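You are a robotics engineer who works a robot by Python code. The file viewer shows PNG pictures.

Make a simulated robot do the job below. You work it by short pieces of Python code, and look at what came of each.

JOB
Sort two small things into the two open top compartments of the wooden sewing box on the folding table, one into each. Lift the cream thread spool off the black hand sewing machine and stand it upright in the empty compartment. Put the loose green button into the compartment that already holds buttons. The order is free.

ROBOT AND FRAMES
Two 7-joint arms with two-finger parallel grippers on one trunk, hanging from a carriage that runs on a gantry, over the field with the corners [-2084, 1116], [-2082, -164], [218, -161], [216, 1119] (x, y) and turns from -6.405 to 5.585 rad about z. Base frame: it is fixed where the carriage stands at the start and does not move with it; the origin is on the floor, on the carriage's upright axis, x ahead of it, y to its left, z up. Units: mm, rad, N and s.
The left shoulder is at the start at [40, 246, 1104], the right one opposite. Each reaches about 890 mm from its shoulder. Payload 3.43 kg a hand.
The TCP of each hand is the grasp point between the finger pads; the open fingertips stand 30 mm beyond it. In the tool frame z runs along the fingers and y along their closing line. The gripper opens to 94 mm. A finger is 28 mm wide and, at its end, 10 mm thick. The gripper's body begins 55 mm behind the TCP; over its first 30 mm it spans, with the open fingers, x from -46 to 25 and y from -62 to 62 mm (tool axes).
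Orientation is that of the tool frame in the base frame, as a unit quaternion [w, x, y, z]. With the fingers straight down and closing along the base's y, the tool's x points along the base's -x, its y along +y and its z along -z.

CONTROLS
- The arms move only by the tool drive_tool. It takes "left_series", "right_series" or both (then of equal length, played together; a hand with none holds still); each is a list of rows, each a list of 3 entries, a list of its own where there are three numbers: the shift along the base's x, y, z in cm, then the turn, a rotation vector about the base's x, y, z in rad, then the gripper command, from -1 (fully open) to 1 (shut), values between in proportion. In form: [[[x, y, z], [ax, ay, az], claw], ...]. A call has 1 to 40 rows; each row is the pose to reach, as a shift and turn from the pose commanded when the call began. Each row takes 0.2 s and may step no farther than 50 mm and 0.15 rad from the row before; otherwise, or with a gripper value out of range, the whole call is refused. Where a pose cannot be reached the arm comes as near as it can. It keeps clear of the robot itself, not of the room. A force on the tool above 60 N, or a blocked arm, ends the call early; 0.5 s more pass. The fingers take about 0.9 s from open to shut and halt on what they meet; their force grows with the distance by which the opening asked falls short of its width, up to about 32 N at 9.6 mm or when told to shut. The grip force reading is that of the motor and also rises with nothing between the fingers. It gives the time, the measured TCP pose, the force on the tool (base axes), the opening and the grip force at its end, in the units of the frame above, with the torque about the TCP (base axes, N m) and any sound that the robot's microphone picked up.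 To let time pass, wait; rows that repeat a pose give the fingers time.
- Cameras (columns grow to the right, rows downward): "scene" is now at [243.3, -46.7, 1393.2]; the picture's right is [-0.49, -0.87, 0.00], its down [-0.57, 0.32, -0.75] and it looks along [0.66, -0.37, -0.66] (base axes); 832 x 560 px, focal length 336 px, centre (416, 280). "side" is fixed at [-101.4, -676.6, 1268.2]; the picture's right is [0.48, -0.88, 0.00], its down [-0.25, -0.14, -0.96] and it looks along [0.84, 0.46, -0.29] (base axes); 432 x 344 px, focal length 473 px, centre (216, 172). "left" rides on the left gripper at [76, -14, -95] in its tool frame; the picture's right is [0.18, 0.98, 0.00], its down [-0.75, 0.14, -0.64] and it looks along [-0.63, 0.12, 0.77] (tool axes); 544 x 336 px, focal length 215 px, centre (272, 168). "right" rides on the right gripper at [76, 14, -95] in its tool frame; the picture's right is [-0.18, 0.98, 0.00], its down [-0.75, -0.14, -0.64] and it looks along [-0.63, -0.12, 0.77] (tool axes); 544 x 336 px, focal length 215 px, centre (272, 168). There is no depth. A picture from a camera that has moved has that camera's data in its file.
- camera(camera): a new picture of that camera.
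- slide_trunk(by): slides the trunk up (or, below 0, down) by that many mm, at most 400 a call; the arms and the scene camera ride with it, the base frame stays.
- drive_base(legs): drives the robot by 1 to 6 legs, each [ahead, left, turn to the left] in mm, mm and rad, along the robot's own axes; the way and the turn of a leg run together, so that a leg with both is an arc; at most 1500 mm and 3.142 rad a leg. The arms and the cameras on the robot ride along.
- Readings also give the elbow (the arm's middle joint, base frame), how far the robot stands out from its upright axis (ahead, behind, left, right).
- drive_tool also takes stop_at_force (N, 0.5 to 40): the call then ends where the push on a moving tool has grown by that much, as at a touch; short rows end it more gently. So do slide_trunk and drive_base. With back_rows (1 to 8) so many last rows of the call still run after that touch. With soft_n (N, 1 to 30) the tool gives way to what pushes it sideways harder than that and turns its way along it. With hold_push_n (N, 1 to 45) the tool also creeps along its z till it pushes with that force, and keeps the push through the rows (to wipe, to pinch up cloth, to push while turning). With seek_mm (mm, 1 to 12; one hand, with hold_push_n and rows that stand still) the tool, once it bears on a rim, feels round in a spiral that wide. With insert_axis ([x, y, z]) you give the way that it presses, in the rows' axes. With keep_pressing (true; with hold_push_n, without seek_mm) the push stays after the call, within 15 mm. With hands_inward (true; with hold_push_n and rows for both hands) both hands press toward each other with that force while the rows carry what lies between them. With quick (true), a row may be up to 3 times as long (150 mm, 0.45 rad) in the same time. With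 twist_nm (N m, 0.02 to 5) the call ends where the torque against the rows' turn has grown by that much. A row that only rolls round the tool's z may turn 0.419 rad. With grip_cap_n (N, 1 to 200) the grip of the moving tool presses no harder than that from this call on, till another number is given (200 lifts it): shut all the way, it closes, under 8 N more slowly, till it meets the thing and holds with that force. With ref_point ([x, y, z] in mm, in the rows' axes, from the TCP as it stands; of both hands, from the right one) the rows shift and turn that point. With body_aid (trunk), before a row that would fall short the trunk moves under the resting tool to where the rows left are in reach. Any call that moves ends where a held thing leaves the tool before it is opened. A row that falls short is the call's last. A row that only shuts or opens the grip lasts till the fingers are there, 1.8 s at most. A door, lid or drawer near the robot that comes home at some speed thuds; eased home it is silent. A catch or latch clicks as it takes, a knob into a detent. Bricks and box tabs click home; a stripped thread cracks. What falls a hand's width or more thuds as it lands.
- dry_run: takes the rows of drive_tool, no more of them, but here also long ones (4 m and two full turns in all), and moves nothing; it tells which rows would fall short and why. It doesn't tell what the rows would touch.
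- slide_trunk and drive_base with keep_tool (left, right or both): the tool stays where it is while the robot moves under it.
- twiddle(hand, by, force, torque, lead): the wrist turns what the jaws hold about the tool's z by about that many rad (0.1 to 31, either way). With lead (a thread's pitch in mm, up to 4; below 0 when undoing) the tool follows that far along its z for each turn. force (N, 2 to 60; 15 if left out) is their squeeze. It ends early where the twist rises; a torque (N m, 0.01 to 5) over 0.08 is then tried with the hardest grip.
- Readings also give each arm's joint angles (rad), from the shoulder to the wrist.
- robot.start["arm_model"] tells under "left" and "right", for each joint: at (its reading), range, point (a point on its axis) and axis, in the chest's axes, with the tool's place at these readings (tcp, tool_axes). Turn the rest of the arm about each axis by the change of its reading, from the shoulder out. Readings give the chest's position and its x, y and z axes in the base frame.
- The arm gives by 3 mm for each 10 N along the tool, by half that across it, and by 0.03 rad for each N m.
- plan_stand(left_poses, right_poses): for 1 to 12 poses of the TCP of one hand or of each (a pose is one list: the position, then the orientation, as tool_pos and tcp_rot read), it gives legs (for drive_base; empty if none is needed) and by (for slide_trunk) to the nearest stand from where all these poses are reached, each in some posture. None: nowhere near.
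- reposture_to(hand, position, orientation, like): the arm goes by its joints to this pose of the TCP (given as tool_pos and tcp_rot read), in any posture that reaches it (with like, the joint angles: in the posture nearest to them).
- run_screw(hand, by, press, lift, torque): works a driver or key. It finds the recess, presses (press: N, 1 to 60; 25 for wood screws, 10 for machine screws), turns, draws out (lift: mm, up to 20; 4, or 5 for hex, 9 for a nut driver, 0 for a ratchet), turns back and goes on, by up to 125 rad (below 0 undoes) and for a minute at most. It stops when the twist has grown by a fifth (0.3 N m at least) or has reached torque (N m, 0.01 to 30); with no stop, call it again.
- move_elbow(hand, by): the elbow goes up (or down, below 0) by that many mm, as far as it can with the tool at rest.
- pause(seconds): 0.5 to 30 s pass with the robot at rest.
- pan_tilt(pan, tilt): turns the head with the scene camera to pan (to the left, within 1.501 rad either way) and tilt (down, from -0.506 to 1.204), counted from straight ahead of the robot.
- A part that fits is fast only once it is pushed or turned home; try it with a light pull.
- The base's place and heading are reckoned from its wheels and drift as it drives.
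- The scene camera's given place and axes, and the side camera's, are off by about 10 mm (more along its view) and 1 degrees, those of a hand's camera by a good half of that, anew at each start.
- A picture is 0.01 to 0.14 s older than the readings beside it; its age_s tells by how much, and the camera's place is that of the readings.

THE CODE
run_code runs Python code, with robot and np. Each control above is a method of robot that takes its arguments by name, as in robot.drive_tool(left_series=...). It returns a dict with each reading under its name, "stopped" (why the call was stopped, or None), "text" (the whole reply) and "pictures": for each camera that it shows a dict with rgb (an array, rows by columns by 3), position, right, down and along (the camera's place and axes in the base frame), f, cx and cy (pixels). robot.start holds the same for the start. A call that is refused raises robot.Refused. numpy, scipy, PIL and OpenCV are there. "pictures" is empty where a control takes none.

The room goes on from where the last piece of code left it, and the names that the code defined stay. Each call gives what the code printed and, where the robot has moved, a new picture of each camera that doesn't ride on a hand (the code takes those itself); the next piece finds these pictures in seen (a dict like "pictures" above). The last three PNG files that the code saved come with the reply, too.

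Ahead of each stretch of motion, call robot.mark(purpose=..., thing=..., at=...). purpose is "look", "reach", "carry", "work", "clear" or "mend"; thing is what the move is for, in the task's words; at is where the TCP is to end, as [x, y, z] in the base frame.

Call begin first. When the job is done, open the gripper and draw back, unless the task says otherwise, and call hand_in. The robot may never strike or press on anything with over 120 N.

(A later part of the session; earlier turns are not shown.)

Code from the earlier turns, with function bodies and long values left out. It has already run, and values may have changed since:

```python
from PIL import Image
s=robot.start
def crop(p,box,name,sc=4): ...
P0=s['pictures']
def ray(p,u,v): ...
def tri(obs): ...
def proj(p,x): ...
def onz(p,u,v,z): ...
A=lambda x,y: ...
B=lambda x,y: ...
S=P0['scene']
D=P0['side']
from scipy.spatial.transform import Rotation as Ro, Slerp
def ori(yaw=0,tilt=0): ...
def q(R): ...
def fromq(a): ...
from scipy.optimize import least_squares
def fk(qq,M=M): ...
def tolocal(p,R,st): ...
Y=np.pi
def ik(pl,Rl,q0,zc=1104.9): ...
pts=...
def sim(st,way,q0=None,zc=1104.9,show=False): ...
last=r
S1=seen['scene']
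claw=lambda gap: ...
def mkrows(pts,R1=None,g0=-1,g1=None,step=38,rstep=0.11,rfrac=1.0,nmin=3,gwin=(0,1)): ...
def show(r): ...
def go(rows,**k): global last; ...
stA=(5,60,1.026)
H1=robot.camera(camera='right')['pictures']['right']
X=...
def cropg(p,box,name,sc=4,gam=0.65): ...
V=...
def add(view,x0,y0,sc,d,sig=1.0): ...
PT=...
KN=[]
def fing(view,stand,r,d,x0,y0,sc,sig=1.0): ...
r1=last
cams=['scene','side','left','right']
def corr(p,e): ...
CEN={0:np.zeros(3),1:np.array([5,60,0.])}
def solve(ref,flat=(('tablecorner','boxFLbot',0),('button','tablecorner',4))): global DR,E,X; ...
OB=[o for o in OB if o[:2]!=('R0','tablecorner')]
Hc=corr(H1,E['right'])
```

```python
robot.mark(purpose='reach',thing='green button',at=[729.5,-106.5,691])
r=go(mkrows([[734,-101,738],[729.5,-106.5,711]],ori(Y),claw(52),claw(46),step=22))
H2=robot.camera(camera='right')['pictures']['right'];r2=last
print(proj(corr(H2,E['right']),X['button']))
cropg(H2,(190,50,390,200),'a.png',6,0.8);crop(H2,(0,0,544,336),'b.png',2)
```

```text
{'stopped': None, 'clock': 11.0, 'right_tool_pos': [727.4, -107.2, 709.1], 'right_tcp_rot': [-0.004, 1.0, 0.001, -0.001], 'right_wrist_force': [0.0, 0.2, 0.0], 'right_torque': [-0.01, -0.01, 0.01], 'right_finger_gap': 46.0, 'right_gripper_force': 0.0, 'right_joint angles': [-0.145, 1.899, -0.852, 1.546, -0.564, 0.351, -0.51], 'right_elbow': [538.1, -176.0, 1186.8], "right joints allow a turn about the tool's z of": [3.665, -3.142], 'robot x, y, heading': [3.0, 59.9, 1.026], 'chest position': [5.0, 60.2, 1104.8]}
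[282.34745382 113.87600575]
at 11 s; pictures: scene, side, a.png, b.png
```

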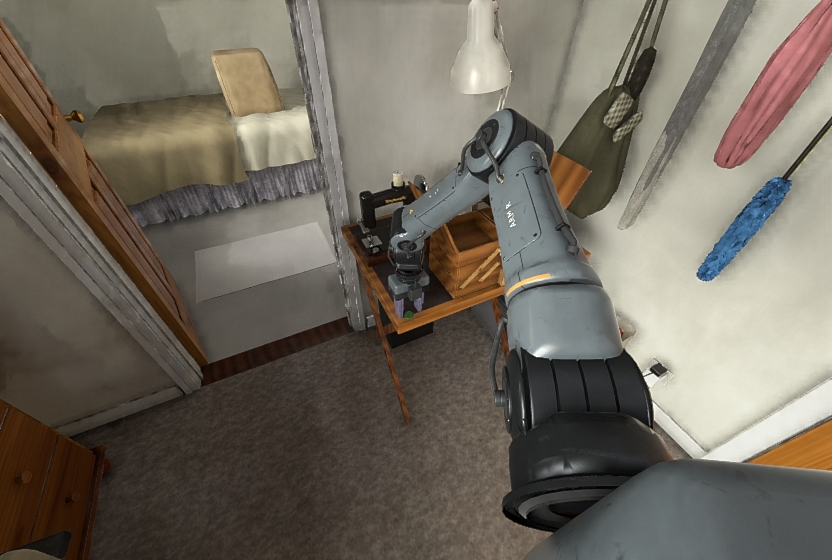

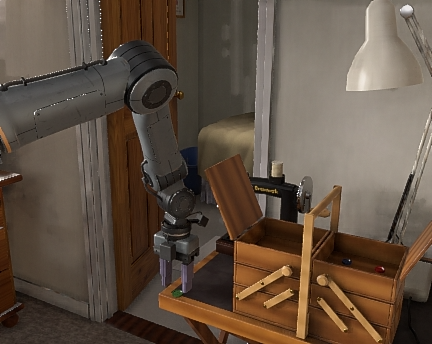

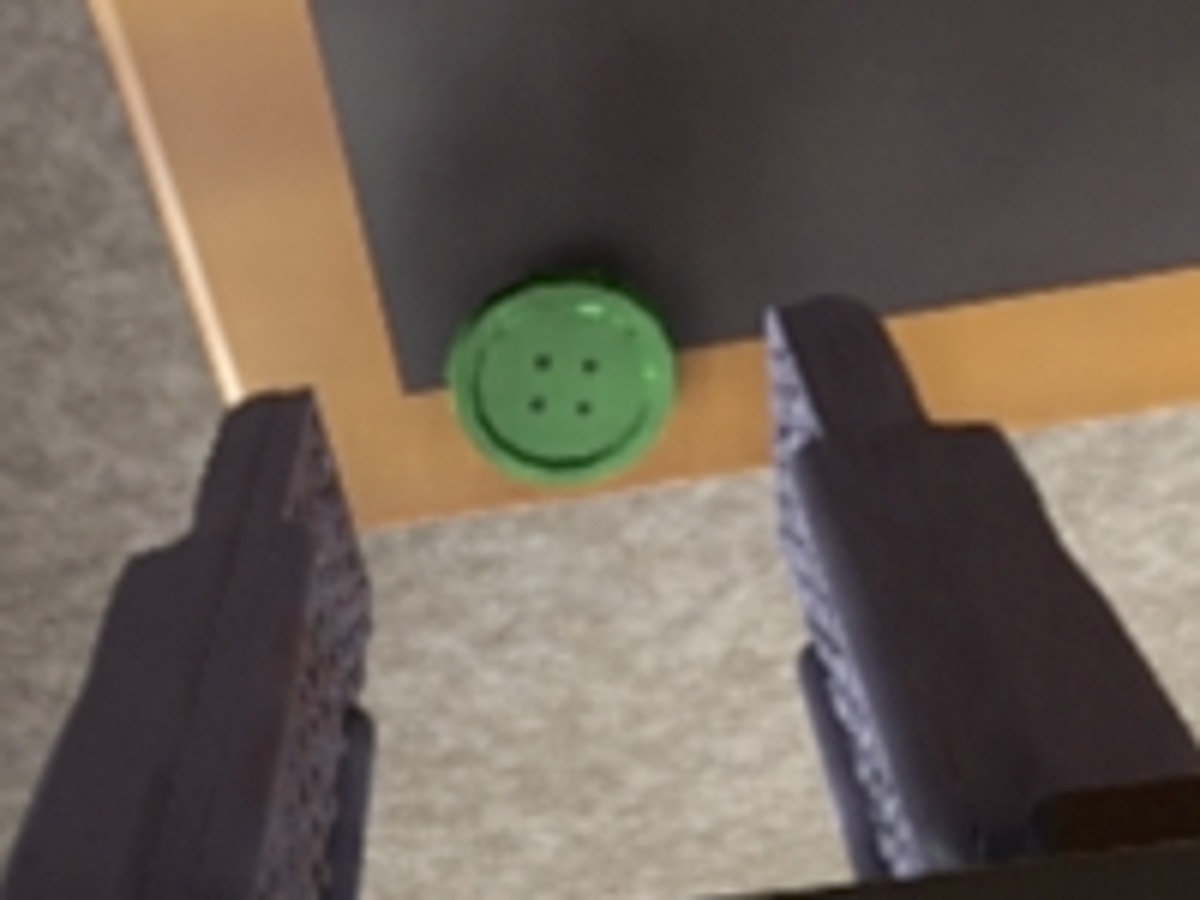

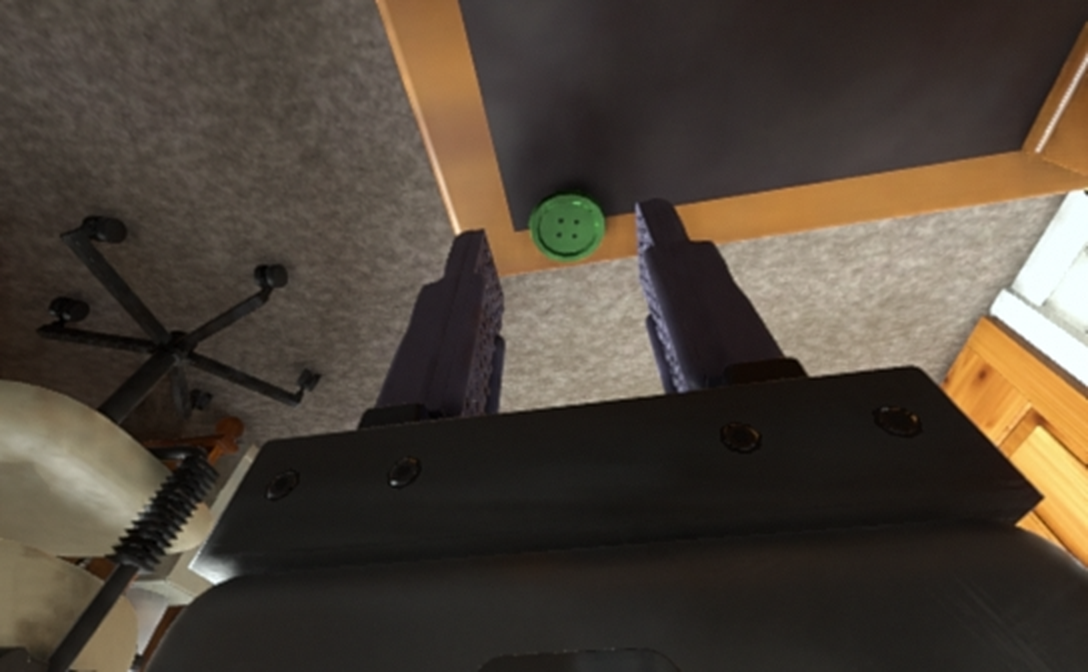

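```python
V['H2']=('right',H2,1)
add('H2',190,50,6,{'button':(563,384),'inlay':(405,394)},0.5);add('H1',190,70,6,{'inlay':(645,250)},0.5);add('H2',0,0,2,{'boxFLbot':(1036,152)})
fing('H2',1,r2,{(1,-1,0):(312,389),(-1,-1,0):(372,590),(1,1,0):(766,307),(-1,1,0):(778,540)},190,50,6)
FL=(('tablecorner','boxFLbot',0),('inlay','tablecorner',0))
solve(1,FL)
b=X['button'];zt=X['inlay'][2]+30
p=np.array(last['right_tool_pos']);rv=(ori(Y)*fromq(last['right_tcp_rot']).inv()).as_rotvec()
zs=np.r_[np.linspace(p[2],zt+4,5)[1:],np.arange(zt+2.7,zt-4,-1.3)]
rows=[[[(b[0]-p[0])/10*min(1,(i+1)/3),(b[1]-p[1])/10*min(1,(i+1)/3),(z-p[2])/10],(rv*min(1,(i+1)/3)).tolist(),claw(46)] for i,z in enumerate(zs)]
if abs(zt-690)<4 and np.linalg.norm(b[:2]-[729.5,-107])<4: r=go(rows,stop_at_force=3);print(r['text'])
```

```text
rms 0.62
scene [ 0.933  3.358 -1.99  -0.011  0.027  0.012  0.001]
side [-7.37   2.303 10.171  0.003 -0.002 -0.006  0.002]
left [ 0.234  4.331 -1.173 -0.003  0.007 -0.002  0.001]
right [-7.071  4.3    6.082 -0.005  0.001 -0.007 -0.002]
{0: array([ 0.67217248, -0.58437162,  0.00137589]), 1: array([0., 0., 0.])}
blue [ 836.5 -470.   791.3] [5.6 3.3 4. ]
boxBLtop [ 882.7 -260.8  833.3] [5.4 2.8 3.9]
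boxBRtop [ 880.3 -583.4  834. ] [6.7 4.1 4.3]
boxFLbot [ 728.5 -256.7  661.3] [1.1 1.6 1.8]
boxFLtop [ 729.6 -257.7  833.9] [3.6 2.2 3. ]
boxFRtop [ 728.7 -582.9  833.3] [5.5 3.7 3.7]
button [ 729.  -107.8  663.8] [0.9 0.5 1.8]
handleB [ 906.5 -421.6  931.9] [5.  3.5 3.2]
handleF [ 711.5 -420.4  932. ] [3.5 2.9 2.5]
handlebot [ 707.8 -420.4  663.9] [3.6 2.4 3.5]
inlay [728.2 -88.2 657.9] [1.1 0.5 2.1]
knobL [ 702.  -384.3  808.6] [3.2 2.3 2.7]
knobR [ 701.7 -455.7  808.9] [3.7 2.7 2.9]
legL [706.9 -92.6   0.2] [5.1 4.  5.8]
legR [ 702.8 -626.8    0.3] [6.4 5.3 5.9]
lidLB [ 888.9 -184.4  978.4] [4.8 2.6 3.2]
lidLF [ 729.3 -184.6  981.3] [4.2 2.6 3.2]
pinL [ 719.  -326.9  757.4] [3.4 2.1 3. ]
pinR [ 717.2 -512.9  757.5] [4.  3.  3.3]
red [ 834.8 -538.8  791.3] [6.  3.6 4.2]
spooltop [1043.2 -223.3  928. ] [6.1 3.3 3.7]
tablecorner [711.2 -66.7 658.4] [1.1 0.8 1.7]
[(('H1', (-1, -26.1)), [1.4, 1.8]), (('R0', (1, -46.95)), [-2.3, 0.5]), (('R0', (-1, -46.95)), [-1.5, 2.4]), (('R0', (1, 46.95)), [-3.2, 0.2]), (('R0', (-1, 46.95)), [-3.0, 0.0]), (('H2', (1, -23.0)), [2.0, -0.7]), (('H2', (-1, -23.0)), [2.0, 0.4])]
{'stopped': "stopped in row 9 (right hand): the force on the tool changed by as much as was asked; the commanded pose now lies on the row's line, as far along as the tool got", 'clock': 13.2, 'right_tool_pos': [731.1, -106.6, 689.3], 'right_tcp_rot': [0.002, 1.0, 0.001, 0.001], 'right_wrist_force': [-0.4, 0.4, 0.5], 'right_torque': [0.01, 0.0, -0.01], 'right_finger_gap': 46.0, 'right_gripper_force': 0.1, 'right_joint angles': [-0.185, 1.838, -0.798, 1.501, -0.597, 0.316, -0.536], 'right_elbow': [536.2, -177.8, 1168.5], "right joints allow a turn about the tool's z of": [3.665, -3.142], 'robot x, y, heading': [3.0, 59.9, 1.026], 'chest position': [5.0, 60.3, 1104.7]}
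clock: 13.2
left_tool_pos: [134.4, 351.7, 1119.4]
left_tcp_rot: [0.001, -0.493, 0.87, 0.0]
left_wrist_force: [-0.7, 0.6, -0.8]
left_torque: [0.0, -0.01, -0.02]
left_finger_gap: 94.1
left_gripper_force: 0.1
left_joint angles: [2.447, 0.351, -1.583, 2.005, -1.459, 0.866, -3.009]
left_elbow: [-152.7, 448.3, 1356.4]
right_tool_pos: [731.1, -106.6, 689.3]
right_tcp_rot: [0.002, 1.0, 0.001, 0.001]
right_wrist_force: [-0.4, 0.4, 0.5]
right_torque: [0.01, 0.0, -0.01]
right_finger_gap: 46.0
right_gripper_force: 0.1
right_joint angles: [-0.185, 1.838, -0.798, 1.501, -0.597, 0.316, -0.536]
right_elbow: [536.2, -177.8, 1168.5]
right joints allow a turn about the tool's z of: [3.665, -3.142]
trunk travel left (down, up): [-497.0, 284.0]
robot x, y, heading: [3.0, 59.9, 1.026]
stands out: [365.0, 94.0, 390.0, 805.0]
chest position: [5.0, 60.3, 1104.7]
chest axes: [[0.518, 0.8554, 0.0], [-0.8554, 0.518, 0.0], [0.0, 0.0, 1.0]]
head pan, tilt: [-1.461, 0.75]
stopped in row 9 (right hand): the force on the tool changed by as much as was asked; the commanded pose now lies on the row's line, as far along as the tool got
at 13 s; pictures: scene, side
```

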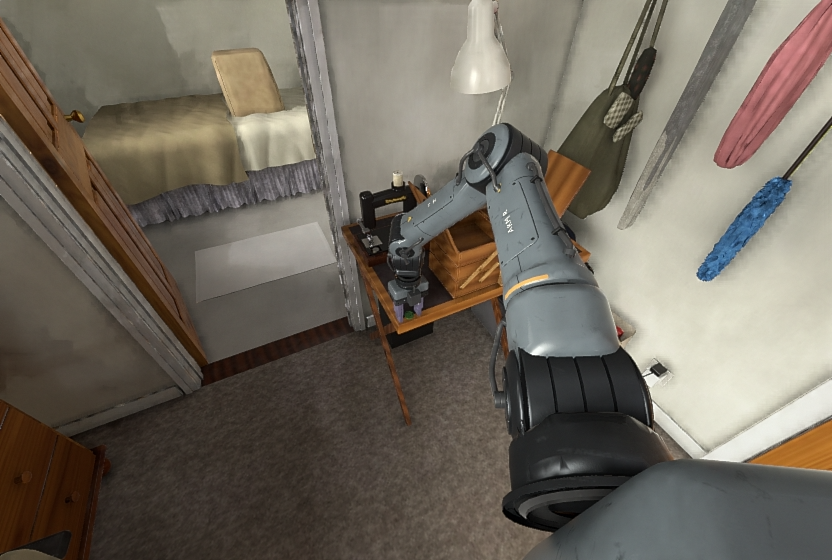

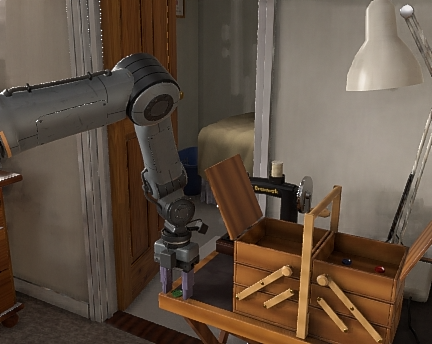

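```python
H3=robot.camera(camera='right')['pictures']['right'];cropg(H3,(190,50,390,200),'a.png',4,0.8)
robot.mark(purpose='reach',thing='green button',at=[730.5,-107,689.6])
r=go([[[-0.05,-0.05,0.03],[0,0,0],claw(33)],[[-0.05,-0.05,0.03],[0,0,0],1],[[-0.05,-0.05,0.03],[0,0,0],1]],grip_cap_n=15)
H4=robot.camera(camera='right')['pictures']['right'];cropg(H4,(190,50,390,200),'b.png',4,0.8)
```

```text
{'stopped': None, 'clock': 15.2, 'right_tool_pos': [729.7, -108.1, 690.7], 'right_tcp_rot': [0.002, 1.0, 0.001, 0.002], 'right_wrist_force': [1.2, 0.6, -0.3], 'right_mean force': [-0.07, -0.24, -0.08], 'right_torque': [-0.01, 0.0, 0.01], 'right_finger_gap': 27.1, 'right_gripper_force': 12.8, 'right_joint angles': [-0.182, 1.841, -0.805, 1.503, -0.59, 0.318, -0.536], 'right_elbow': [536.7, -176.1, 1166.5], "right joints allow a turn about the tool's z of": [3.665, -3.142], 'robot x, y, heading': [3.0, 59.9, 1.026], 'chest position': [5.0, 60.2, 1104.7]}
at 15 s; pictures: scene, side, a.png, b.png
```

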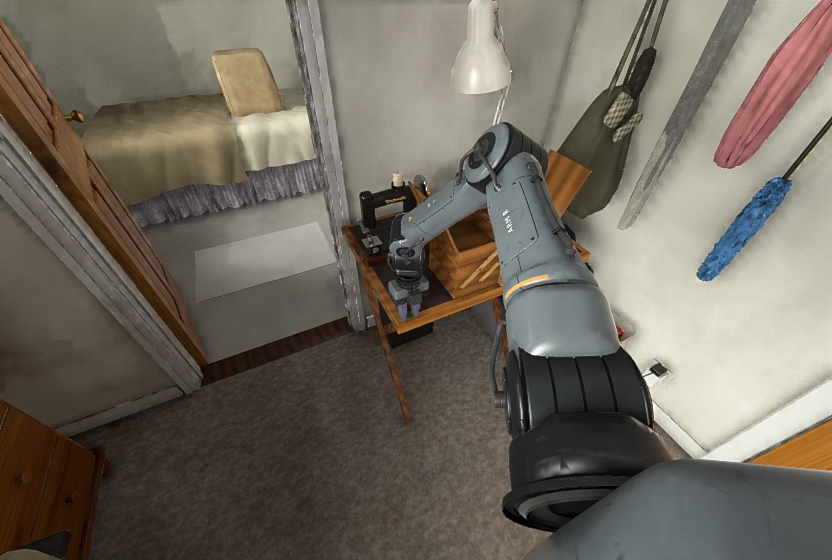

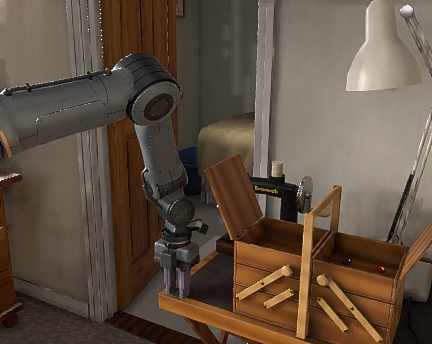

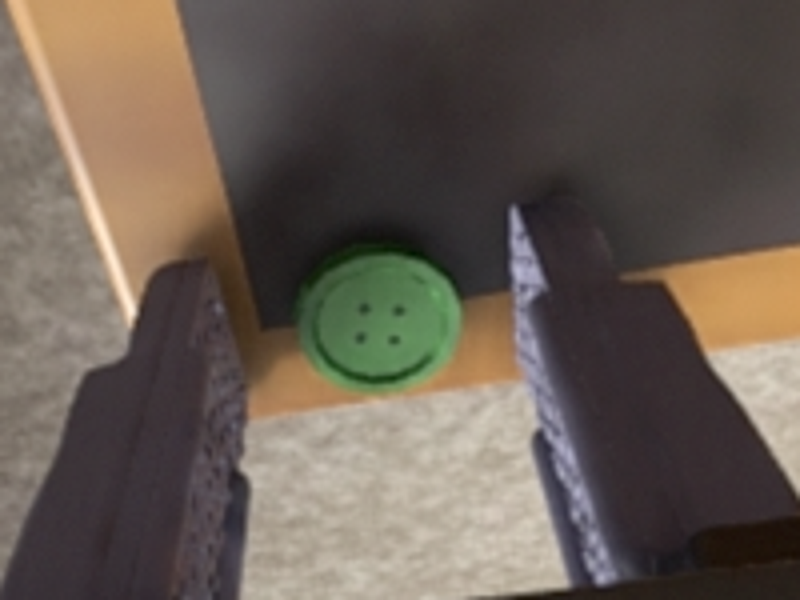

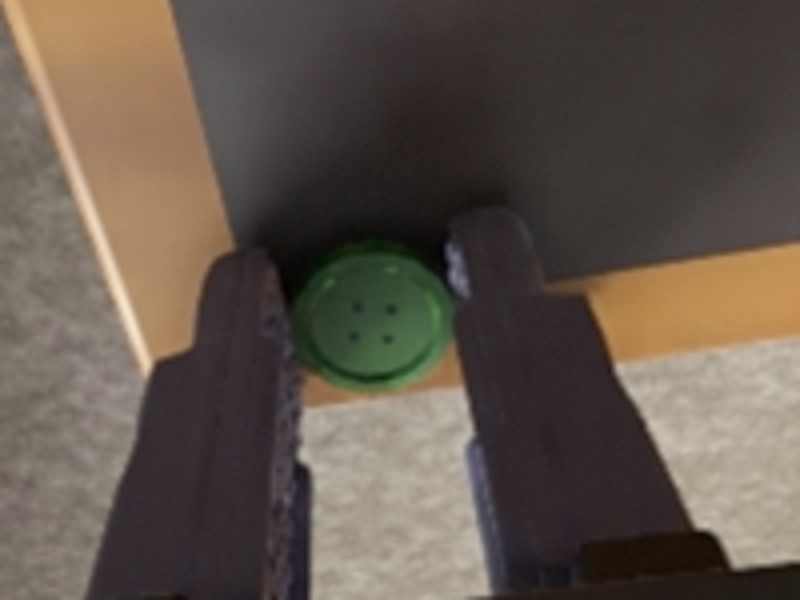

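```python
print('white',onz(corr(S,E['scene']),466.7,269,791))
print('lamp',tri([(corr(S,E['scene']),397,113),(corr(D,E['side']),386,85)]))
stA=(5,60.2,1.026);ZA=Ro.from_rotvec([0,0,stA[2]])
def rehearse(w):
    p=np.array(last['right_tool_pos']);Rc=fromq(last['right_tcp_rot']);rows=[]
    for st,x,R in w:
        pl,Rl=tolocal(x,R,st);xw=ZA.apply(pl)+[stA[0],stA[1],0]
        rows.append([((xw-p)/10).tolist(),(ZA*Rl*Rc.inv()).as_rotvec().tolist(),1])
    return robot.dry_run(right_series=rows)['text'][:200]
for stB in [(150,-80,1.026),(170,-80,1.026),(160,-120,1.026),(160,-40,1.026)]:
    w=[(stA,[732,-100,780]),(stA,[730,-90,1045])]+[(stB,x) for x in([800,-450,1010],[780,-505,950],[780,-505,816],[780,-505,990],[900,-340,1030],[1043,-223,1020],[1063,-223,920],[1063,-223,1020],[900,-320,1000],[810,-330,930],[810,-330,835])]
    print(stB,rehearse([(a,b,ori(Y)) for a,b in w]))
```

```text
white [ 780.7 -541.   791. ]
lamp (array([1046.5, -476.1, 1142.2]), [2.6, 2.6])
(150, -80, 1.026) every row is in reach
(170, -80, 1.026) every row is in reach
(160, -120, 1.026) every row is in reach
(160, -40, 1.026) every row is in reach
at 15 s; pictures: scene, side
```

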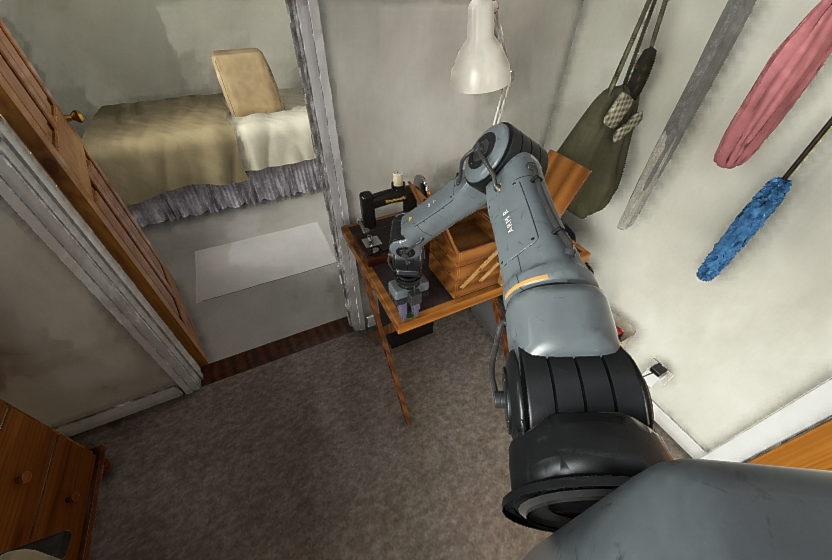

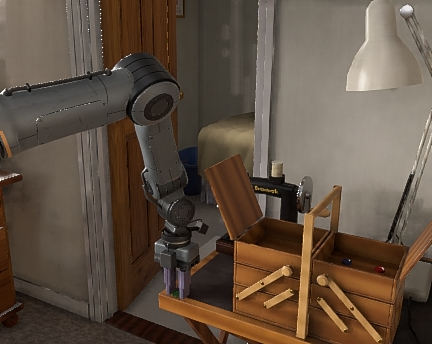

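```python
robot.mark(purpose='carry',thing='green button',at=[780,-500,817])
r=go(mkrows([[731,-104,740],[730,-84,880],[715,-84,1052]],ori(Y),1,1,step=36))
H5=robot.camera(camera='right')['pictures']['right'];crop(H5,(0,0,544,336),'a.png',2)
```

```text
{'stopped': None, 'clock': 18.3, 'right_tool_pos': [714.8, -83.7, 1052.4], 'right_tcp_rot': [0.0, 1.0, 0.0, -0.002], 'right_wrist_force': [-0.6, 0.0, 0.4], 'right_torque': [0.0, -0.02, 0.01], 'right_finger_gap': 27.1, 'right_gripper_force': 12.6, 'right_joint angles': [0.209, 2.421, -0.651, 1.613, -1.192, 0.813, -0.721], 'right_elbow': [426.8, -180.3, 1344.9], "right joints allow a turn about the tool's z of": [3.84, -2.443], 'robot x, y, heading': [3.0, 59.8, 1.026], 'chest position': [5.0, 60.3, 1104.5]}
at 18 s; pictures: scene, side, a.png
```

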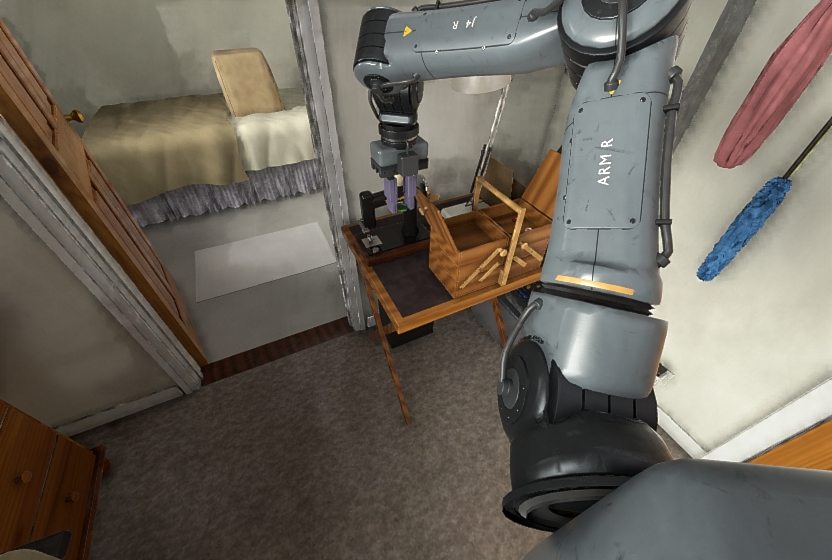

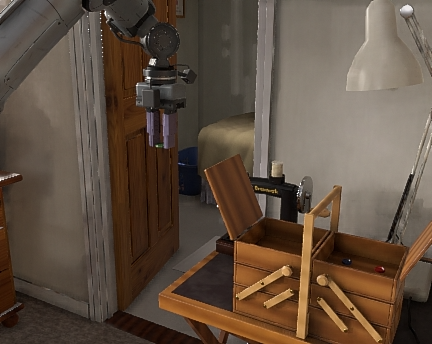

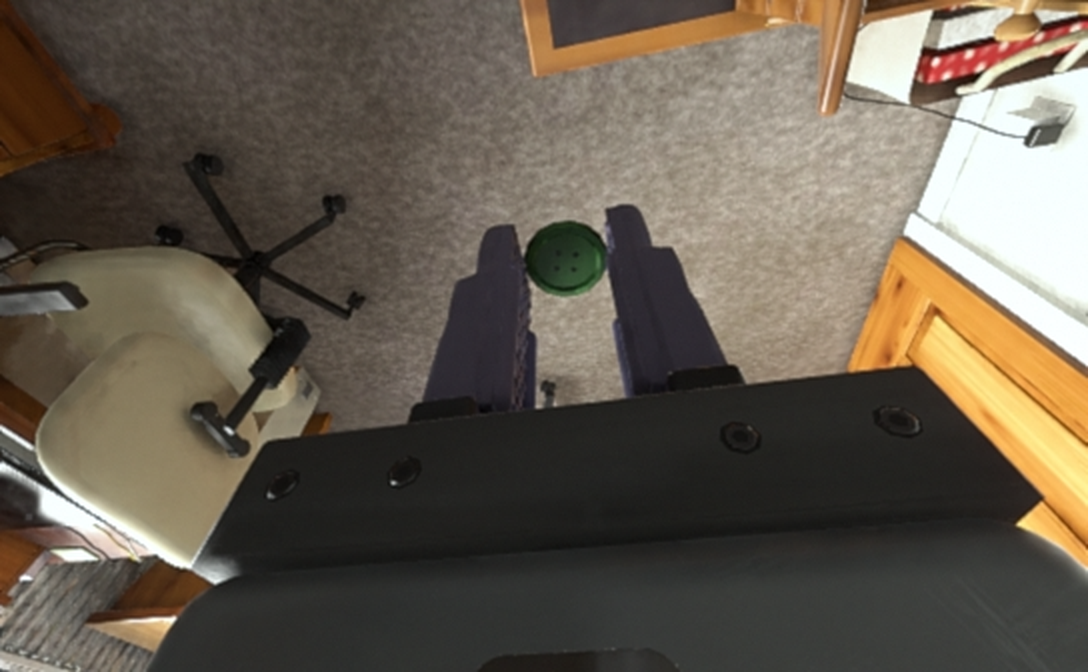

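```python
V['H5']=('right',H5,1);add('H5',0,0,2,{'tablecorner':(534,77),'inlay':(554,48),'boxFLbot':(738,10),'lidLF':(828,113)})
d=ZA.inv().apply([160,-140,0]);print(d)
robot.mark(purpose='carry',thing='green button',at=[780,-500,817])
last=robot.drive_base(legs=[[float(d[0]),float(d[1]),0]]);show(last);r6=last
H6=robot.camera(camera='right')['pictures']['right'];crop(H6,(0,0,544,336),'a.png',2)
```

```text
[ -36.81357441 -209.3914056     0.        ]
{'stopped': None, 'clock': 20.1, 'right_tool_pos': [872.9, -221.4, 1051.0], 'right_tcp_rot': [-0.001, 1.0, 0.0, -0.001], 'right_wrist_force': [-0.3, 0.2, -0.7], 'right_torque': [-0.02, 0.0, 0.01], 'right_finger_gap': 27.1, 'right_gripper_force': 12.9, 'right_joint angles': [0.209, 2.421, -0.651, 1.614, -1.19, 0.812, -0.721], 'right_elbow': [584.9, -317.6, 1346.9], 'robot x, y, heading': [160.8, -80.5, 1.031], 'chest position': [162.2, -79.4, 1103.8]}
at 20 s; pictures: scene, side, a.png
```

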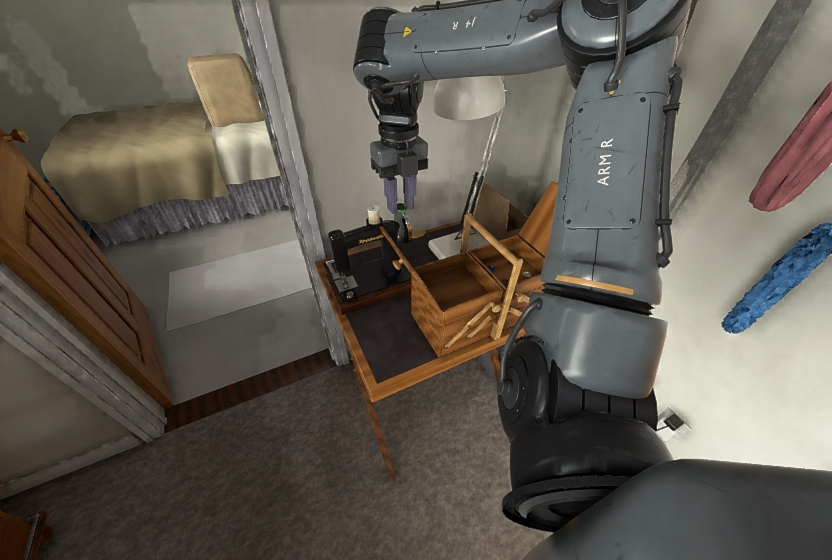

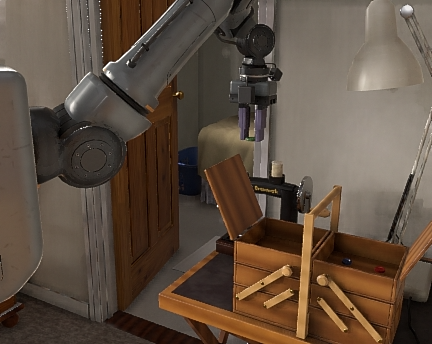

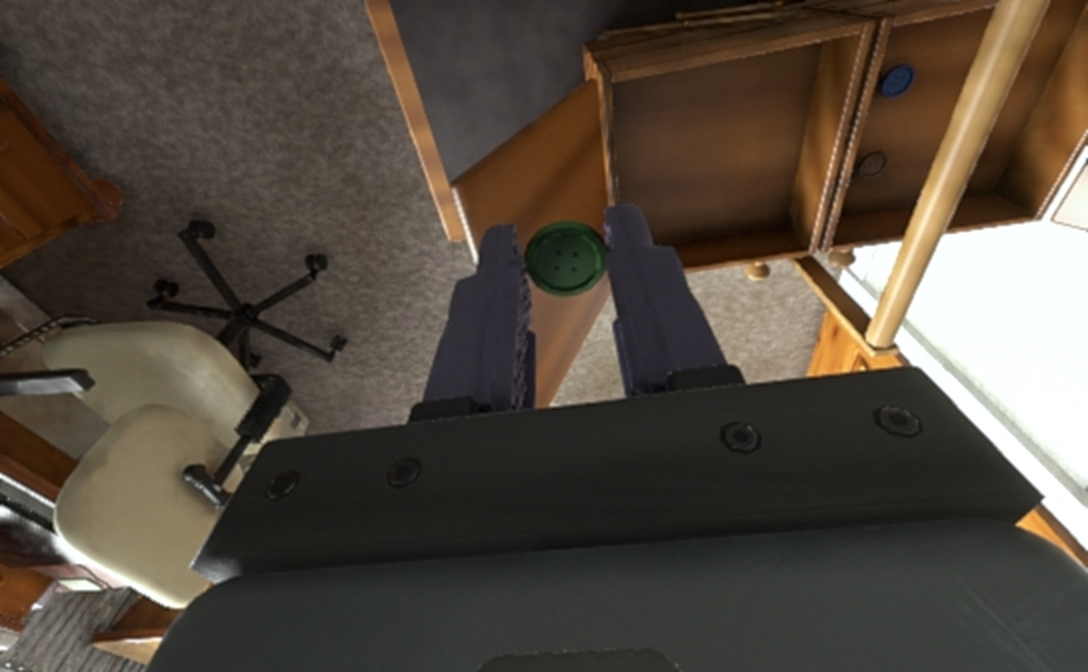

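```python
S6=seen['scene'];D6=seen['side']
cropg(H6,(210,0,544,190),'a.png',4,0.7);cropg(S6,(340,190,550,410),'b.png',5,0.7);cropg(D6,(200,90,350,240),'c.png',7,0.8)
```

```text
at 20 s; pictures: a.png, b.png, c.png
```

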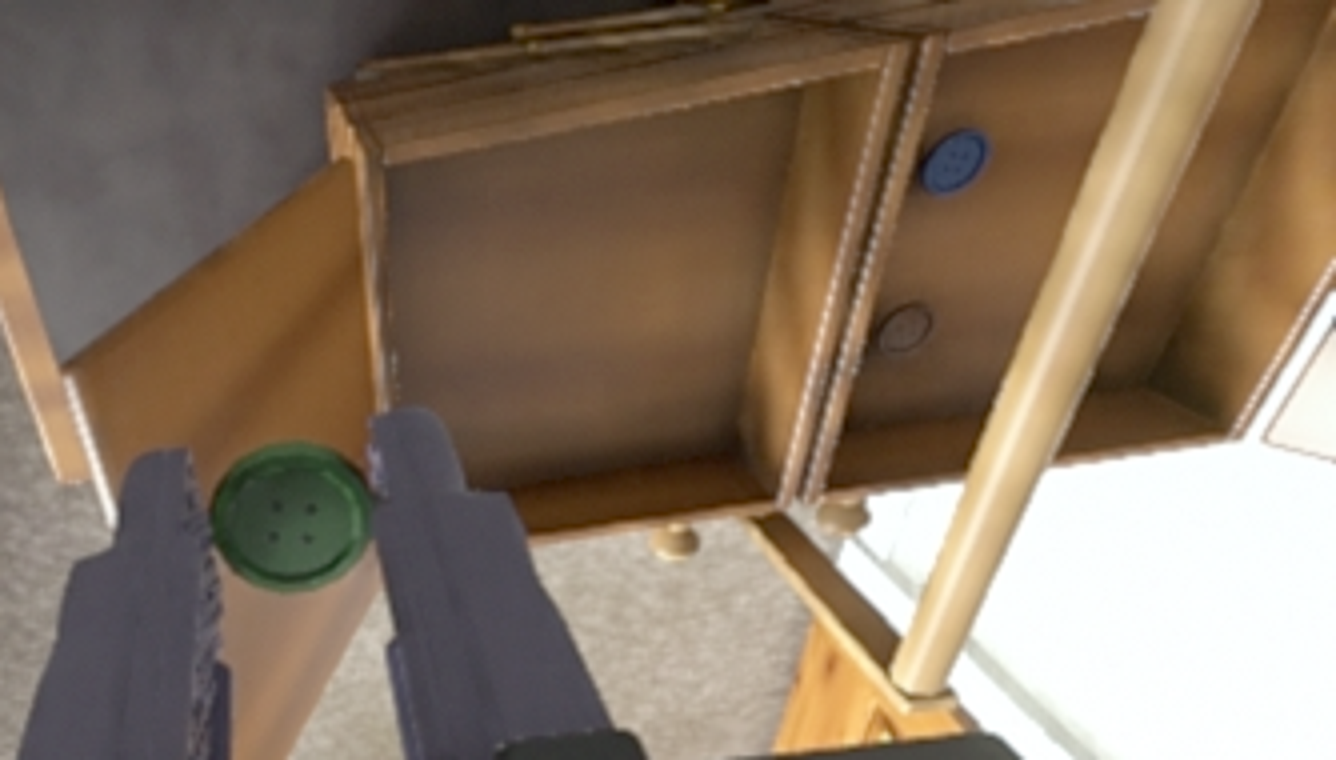

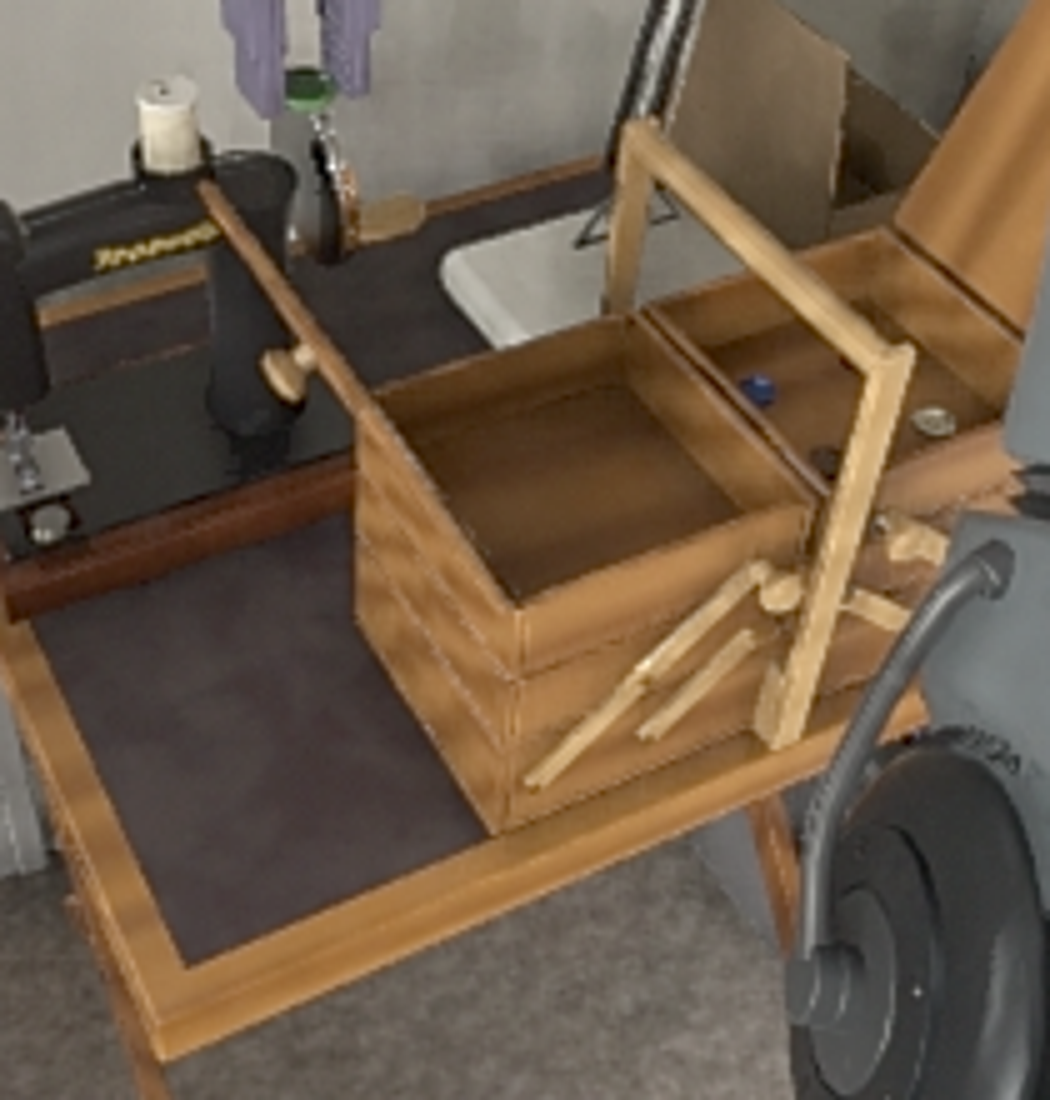

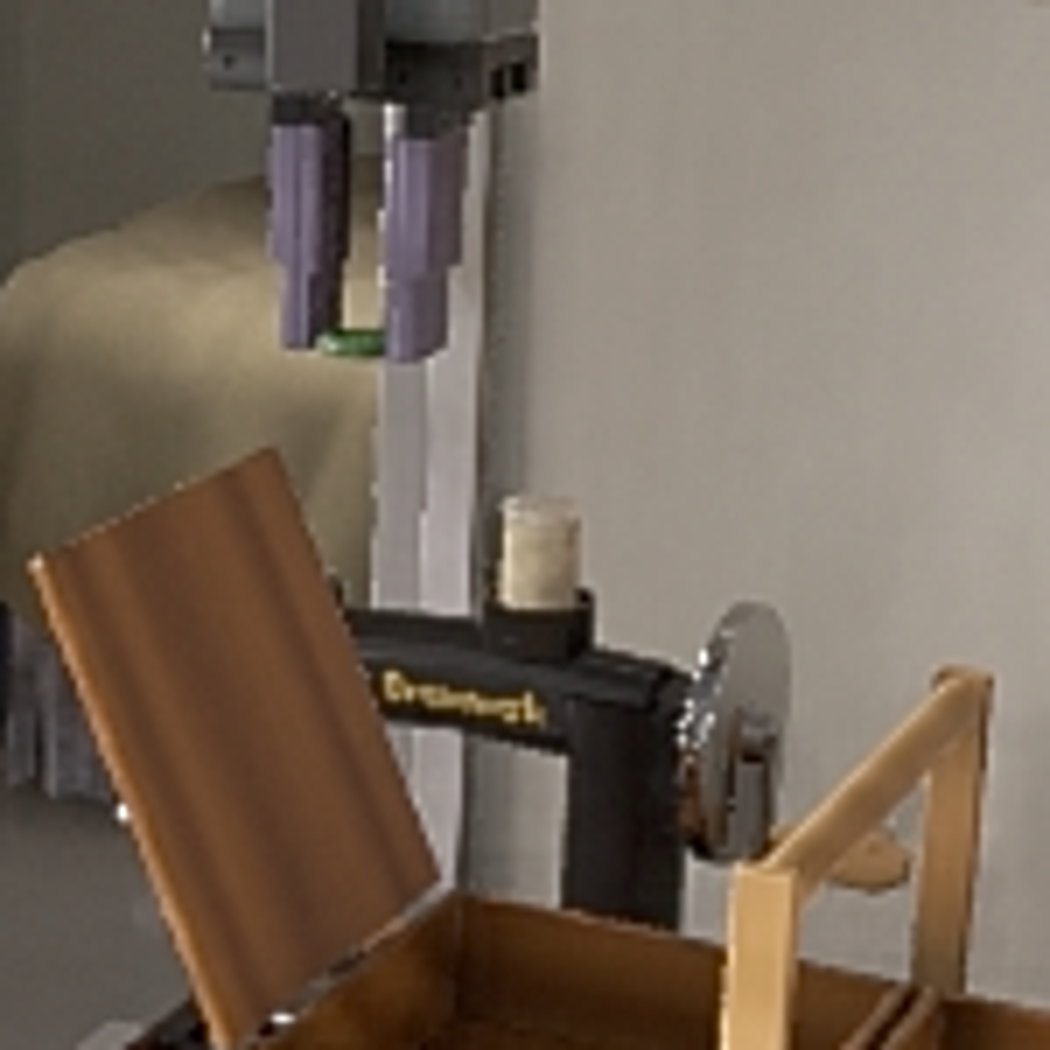

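```python
CEN[2]=np.array([162,-79.,0]);V['H6']=('right',H6,2);V['S6']=('scene',S6,2)
add('H6',210,0,4,{'blue':(955,162),'brown':(905,327),'tablecorner':(58,484),'knobL':(676,545),'knobR':(845,520),'handleF':(930,706),'boxFRtop':(1238,438),'boxBLbot':(328,92),'floorL_FR':(742,452),'midB':(917,38)})
add('S6',340,190,5,{'blue':(757,389),'brown':(826,460),'white':(934,421),'tablecorner':(158,1025),'inlay':(189,968),'boxFLbot':(498,836),'boxFLtop':(518,608),'knobL':(781,595),'handleF':(897,353),'handleB':(641,123),'handlebot':(785,746),'spooltop':(165,93),'boxBLbot':(357,621),'boxBRtop':(890,227),'midB':(641,308),'pinL':(643,681)})
add('S6',0,0,1,{'legL':(393.5,479)},1.5);add('S0',250,160,4,{'white':(867,436),'midB':(641,362)});add('S1',335,160,6,{'boxBLbot':(565,645)})
add('D',200,90,7,{'midB':(918,988)})
fing('D',2,r6,{(-1,-1,5):(297,350),(-1,1,5):(402,363),(1,1,10):(447,348)},200,90,7)
solve(2,FL+(('boxBLbot','boxFLbot',0),('brown','blue',0),('white','blue',0),('red','blue',0)))
Hc=corr(H6,E['right'])
for z in (782,786,790): print(onz(Hc,210+742/4,452/4,z),onz(Hc,210+1145/4,388/4,z))
print('rim in',[onz(Hc,210+x/4,y/4,833) for x,y in [(386,167),(880,68),(778,500),(945,52),(822,492),(1228,432)]])
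```

```text
rms 0.58
scene [ 0.047  4.834  1.201 -0.01   0.027  0.009 -0.001]
side [-7.627  1.982 12.644  0.002 -0.003 -0.009  0.002]
left [ 0.136  4.236 -1.112 -0.003  0.007 -0.003  0.002]
right [-7.295  4.536  5.984 -0.004  0.002 -0.006 -0.004]
{0: array([ 0.60149983,  0.01709892, -0.00072324]), 1: array([ 0.7024303 ,  0.09687179, -0.00124149]), 2: array([0., 0., 0.])}
blue [ 838.5 -467.2  791.3] [1.5 1.5 1.9]
boxBLbot [ 884.4 -254.1  662. ] [1.6 1.8 1.9]
boxBLtop [ 882.3 -258.3  833.1] [4.9 2.2 3.6]
boxBRtop [ 881.4 -580.   835. ] [3.8 2.4 2.9]
boxFLbot [ 728.4 -255.8  662. ] [1.4 1.4 1.4]
boxFLtop [ 730.2 -255.6  833.3] [2.8 1.7 2.6]
boxFRtop [ 730.7 -579.5  832.7] [2.1 2.  2.1]
brown [ 779.5 -467.6  791.2] [1.8 2.  2.2]
button [ 728.5 -107.   663.7] [1.6 1.3 1.6]
handleB [ 906.6 -418.4  932.1] [3.4 2.  2.4]
handleF [ 710.8 -417.8  933. ] [1.7 1.3 1.5]
handlebot [ 708.4 -418.6  664.3] [2.5 1.6 2.9]
inlay [728.1 -87.6 658.8] [1.6 1.3 1.8]
knobL [ 702.5 -382.2  808.7] [1.6 1.2 1.8]
knobR [ 702.7 -454.   809.2] [1.8 1.4 1.9]
legL [706.7 -92.3   1.1] [4.6 3.6 5.9]
legR [ 703.7 -625.3    0.5] [5.2 4.9 5.9]
lidLB [ 888.1 -181.6  977.6] [4.3 2.  2.6]
lidLF [ 729.4 -180.8  979.7] [1.6 1.8 2. ]
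midB [ 886.6 -417.8  831.5] [1.3 1.5 2. ]
pinL [ 720.  -324.9  756.9] [2.5 1.5 2.6]
pinR [ 717.9 -510.7  758.2] [2.9 1.8 2.6]
red [ 836.2 -535.8  791.4] [3.8 2.2 2.2]
spooltop [1042.1 -219.9  927.4] [4.7 2.1 2.9]
tablecorner [710.2 -65.8 658.6] [1.6 1.4 1.6]
white [ 779.3 -538.7  791.3] [3.4 3.4 2.4]
[(('R0', (1, -46.95)), [-2.1, 0.5]), (('R0', (-1, -46.95)), [-1.3, 2.4]), (('R0', (1, 46.95)), [-3.4, 0.2]), (('R0', (-1, 46.95)), [-3.2, -0.1]), (('H2', (1, -23.0)), [2.2, -0.7]), (('H2', (-1, -23.0)), [2.1, 0.4])]
[ 729.2 -417.4  782. ] [ 729.7 -583.2  782. ]
[ 731.5 -415.4  786. ] [ 732.1 -579.3  786. ]
[ 733.9 -413.3  790. ] [ 734.4 -575.4  790. ]
rim in [array([ 881.5, -261.1,  833. ]), array([ 881.3, -408.1,  833. ]), array([ 734.4, -409.2,  833. ]), array([ 882.1, -425.9,  833. ]), array([ 735.1, -425.9,  833. ]), array([ 734.8, -573.2,  833. ])]
at 20 s; pictures: none, as the robot has not moved
```

```python
robot.mark(purpose='carry',thing='green button',at=[808,-503,819])
rows=mkrows([[835,-390,1030],[812,-485,985],[808.5,-503,935],[808.5,-503,884]],ori(Y),1,1,step=34)
t=robot.dry_run(right_series=rows)['text'];print(t)
if t.startswith('every'):
    r=go(rows);r7=last
    H7=robot.camera(camera='right')['pictures']['right'];cropg(H7,(120,0,440,220),'a.png',4,0.75)
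```

```text
every row is in reach
{'stopped': None, 'clock': 23.5, 'right_tool_pos': [809.2, -505.1, 883.4], 'right_tcp_rot': [-0.001, 1.0, 0.0, -0.001], 'right_wrist_force': [-0.6, 0.4, 0.5], 'right_torque': [-0.01, -0.01, -0.03], 'right_finger_gap': 27.1, 'right_gripper_force': 12.7, 'right_joint angles': [0.763, 2.361, -1.592, 1.513, -0.946, 0.574, -1.21], 'right_elbow': [538.2, -436.9, 1261.5], "right joints allow a turn about the tool's z of": [4.363, -2.967], 'robot x, y, heading': [161.3, -80.9, 1.031], 'chest position': [162.5, -79.6, 1104.2]}
at 23 s; pictures: scene, side, a.png
```

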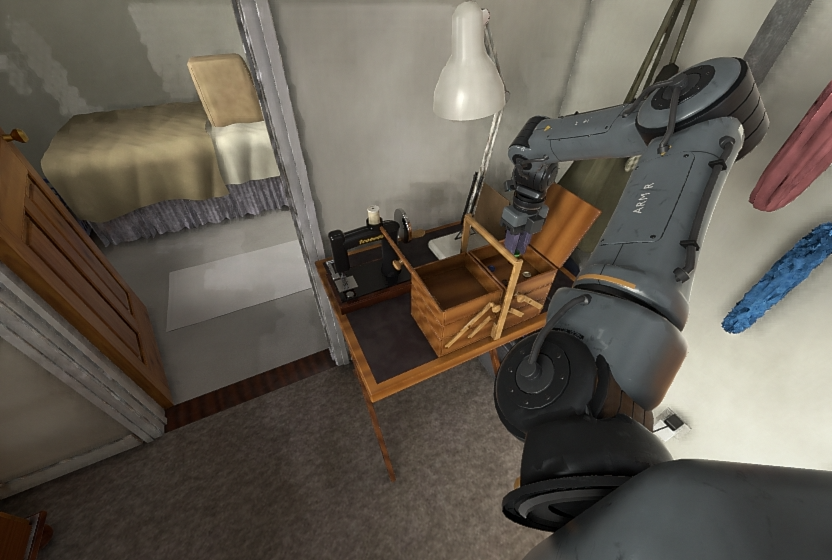

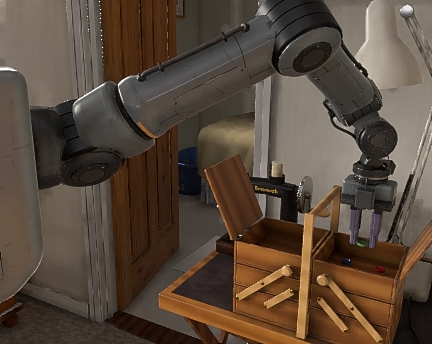

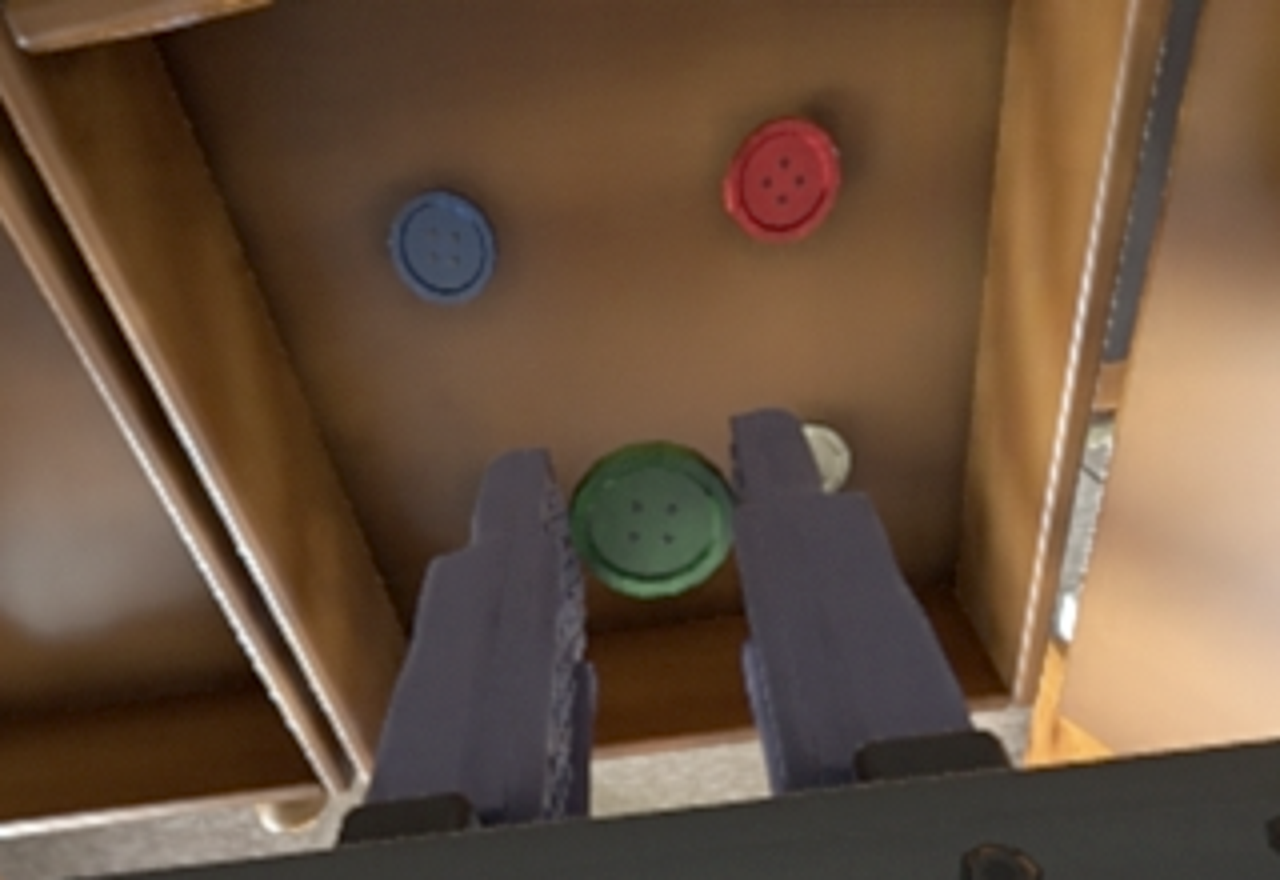

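```python
V['H7']=('right',H7,2);add('H7',120,0,4,{'blue':(444,247),'red':(783,182)},0.6);add('H7',120,0,4,{'white':(810,459)},1.5)
FL2=FL+(('boxBLbot','boxFLbot',0),('brown','blue',0),('white','blue',0),('red','blue',0))
import io,contextlib
with contextlib.redirect_stdout(io.StringIO()): solve(2,FL2)
for n in('blue','red','white','brown','spooltop'): print(n,X[n].round(1))
c=np.mean([X[n] for n in('blue','red','white','brown')],axis=0);print(c)
if np.linalg.norm(c-[808.5,-503,791])<4:
    zt=c[2]-3+31.4
    p=np.array(last['right_tool_pos'])
    zs=np.r_[np.linspace(p[2],zt+5,13)[1:],np.arange(zt+3.7,zt-6,-1.3)]
    rows=[[[(c[0]-p[0])/10*min(1,(i+1)/5),(c[1]-p[1])/10*min(1,(i+1)/5),(z-p[2])/10],[0,0,0],1] for i,z in enumerate(zs)]
    robot.mark(purpose='carry',thing='green button',at=[float(c[0]),float(c[1]),float(zt)])
    r=go(rows,stop_at_force=2.5)
    H8=robot.camera(camera='right')['pictures']['right'];cropg(H8,(120,0,440,220),'a.png',4,0.75)
```

```text
blue [ 838.3 -469.8  789.3]
red [ 838.  -538.3  789.3]
white [ 778.8 -541.5  789.6]
brown [ 779.  -469.1  789.4]
spooltop [1043.  -220.7  927.3]
[ 808.51405334 -504.69614789  789.39849651]
{'stopped': "stopped in row 18 (right hand): the force on the tool changed by as much as was asked; the commanded pose now lies on the row's line, as far along as the tool got", 'clock': 27.6, 'right_tool_pos': [806.8, -504.5, 818.4], 'right_tcp_rot': [-0.001, 1.0, 0.0, -0.001], 'right_wrist_force': [0.5, 0.0, 0.1], 'right_torque': [-0.02, -0.02, 0.01], 'right_finger_gap': 27.1, 'right_gripper_force': 12.0, 'right_joint angles': [0.871, 2.278, -1.733, 1.499, -0.867, 0.478, -1.183], 'right_elbow': [549.7, -445.9, 1226.6], "right joints allow a turn about the tool's z of": [4.363, -2.967], 'robot x, y, heading': [161.3, -80.9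, 1.031], 'chest position': [162.6, -79.7, 1103.3]}
at 28 s; pictures: scene, side, a.png
```

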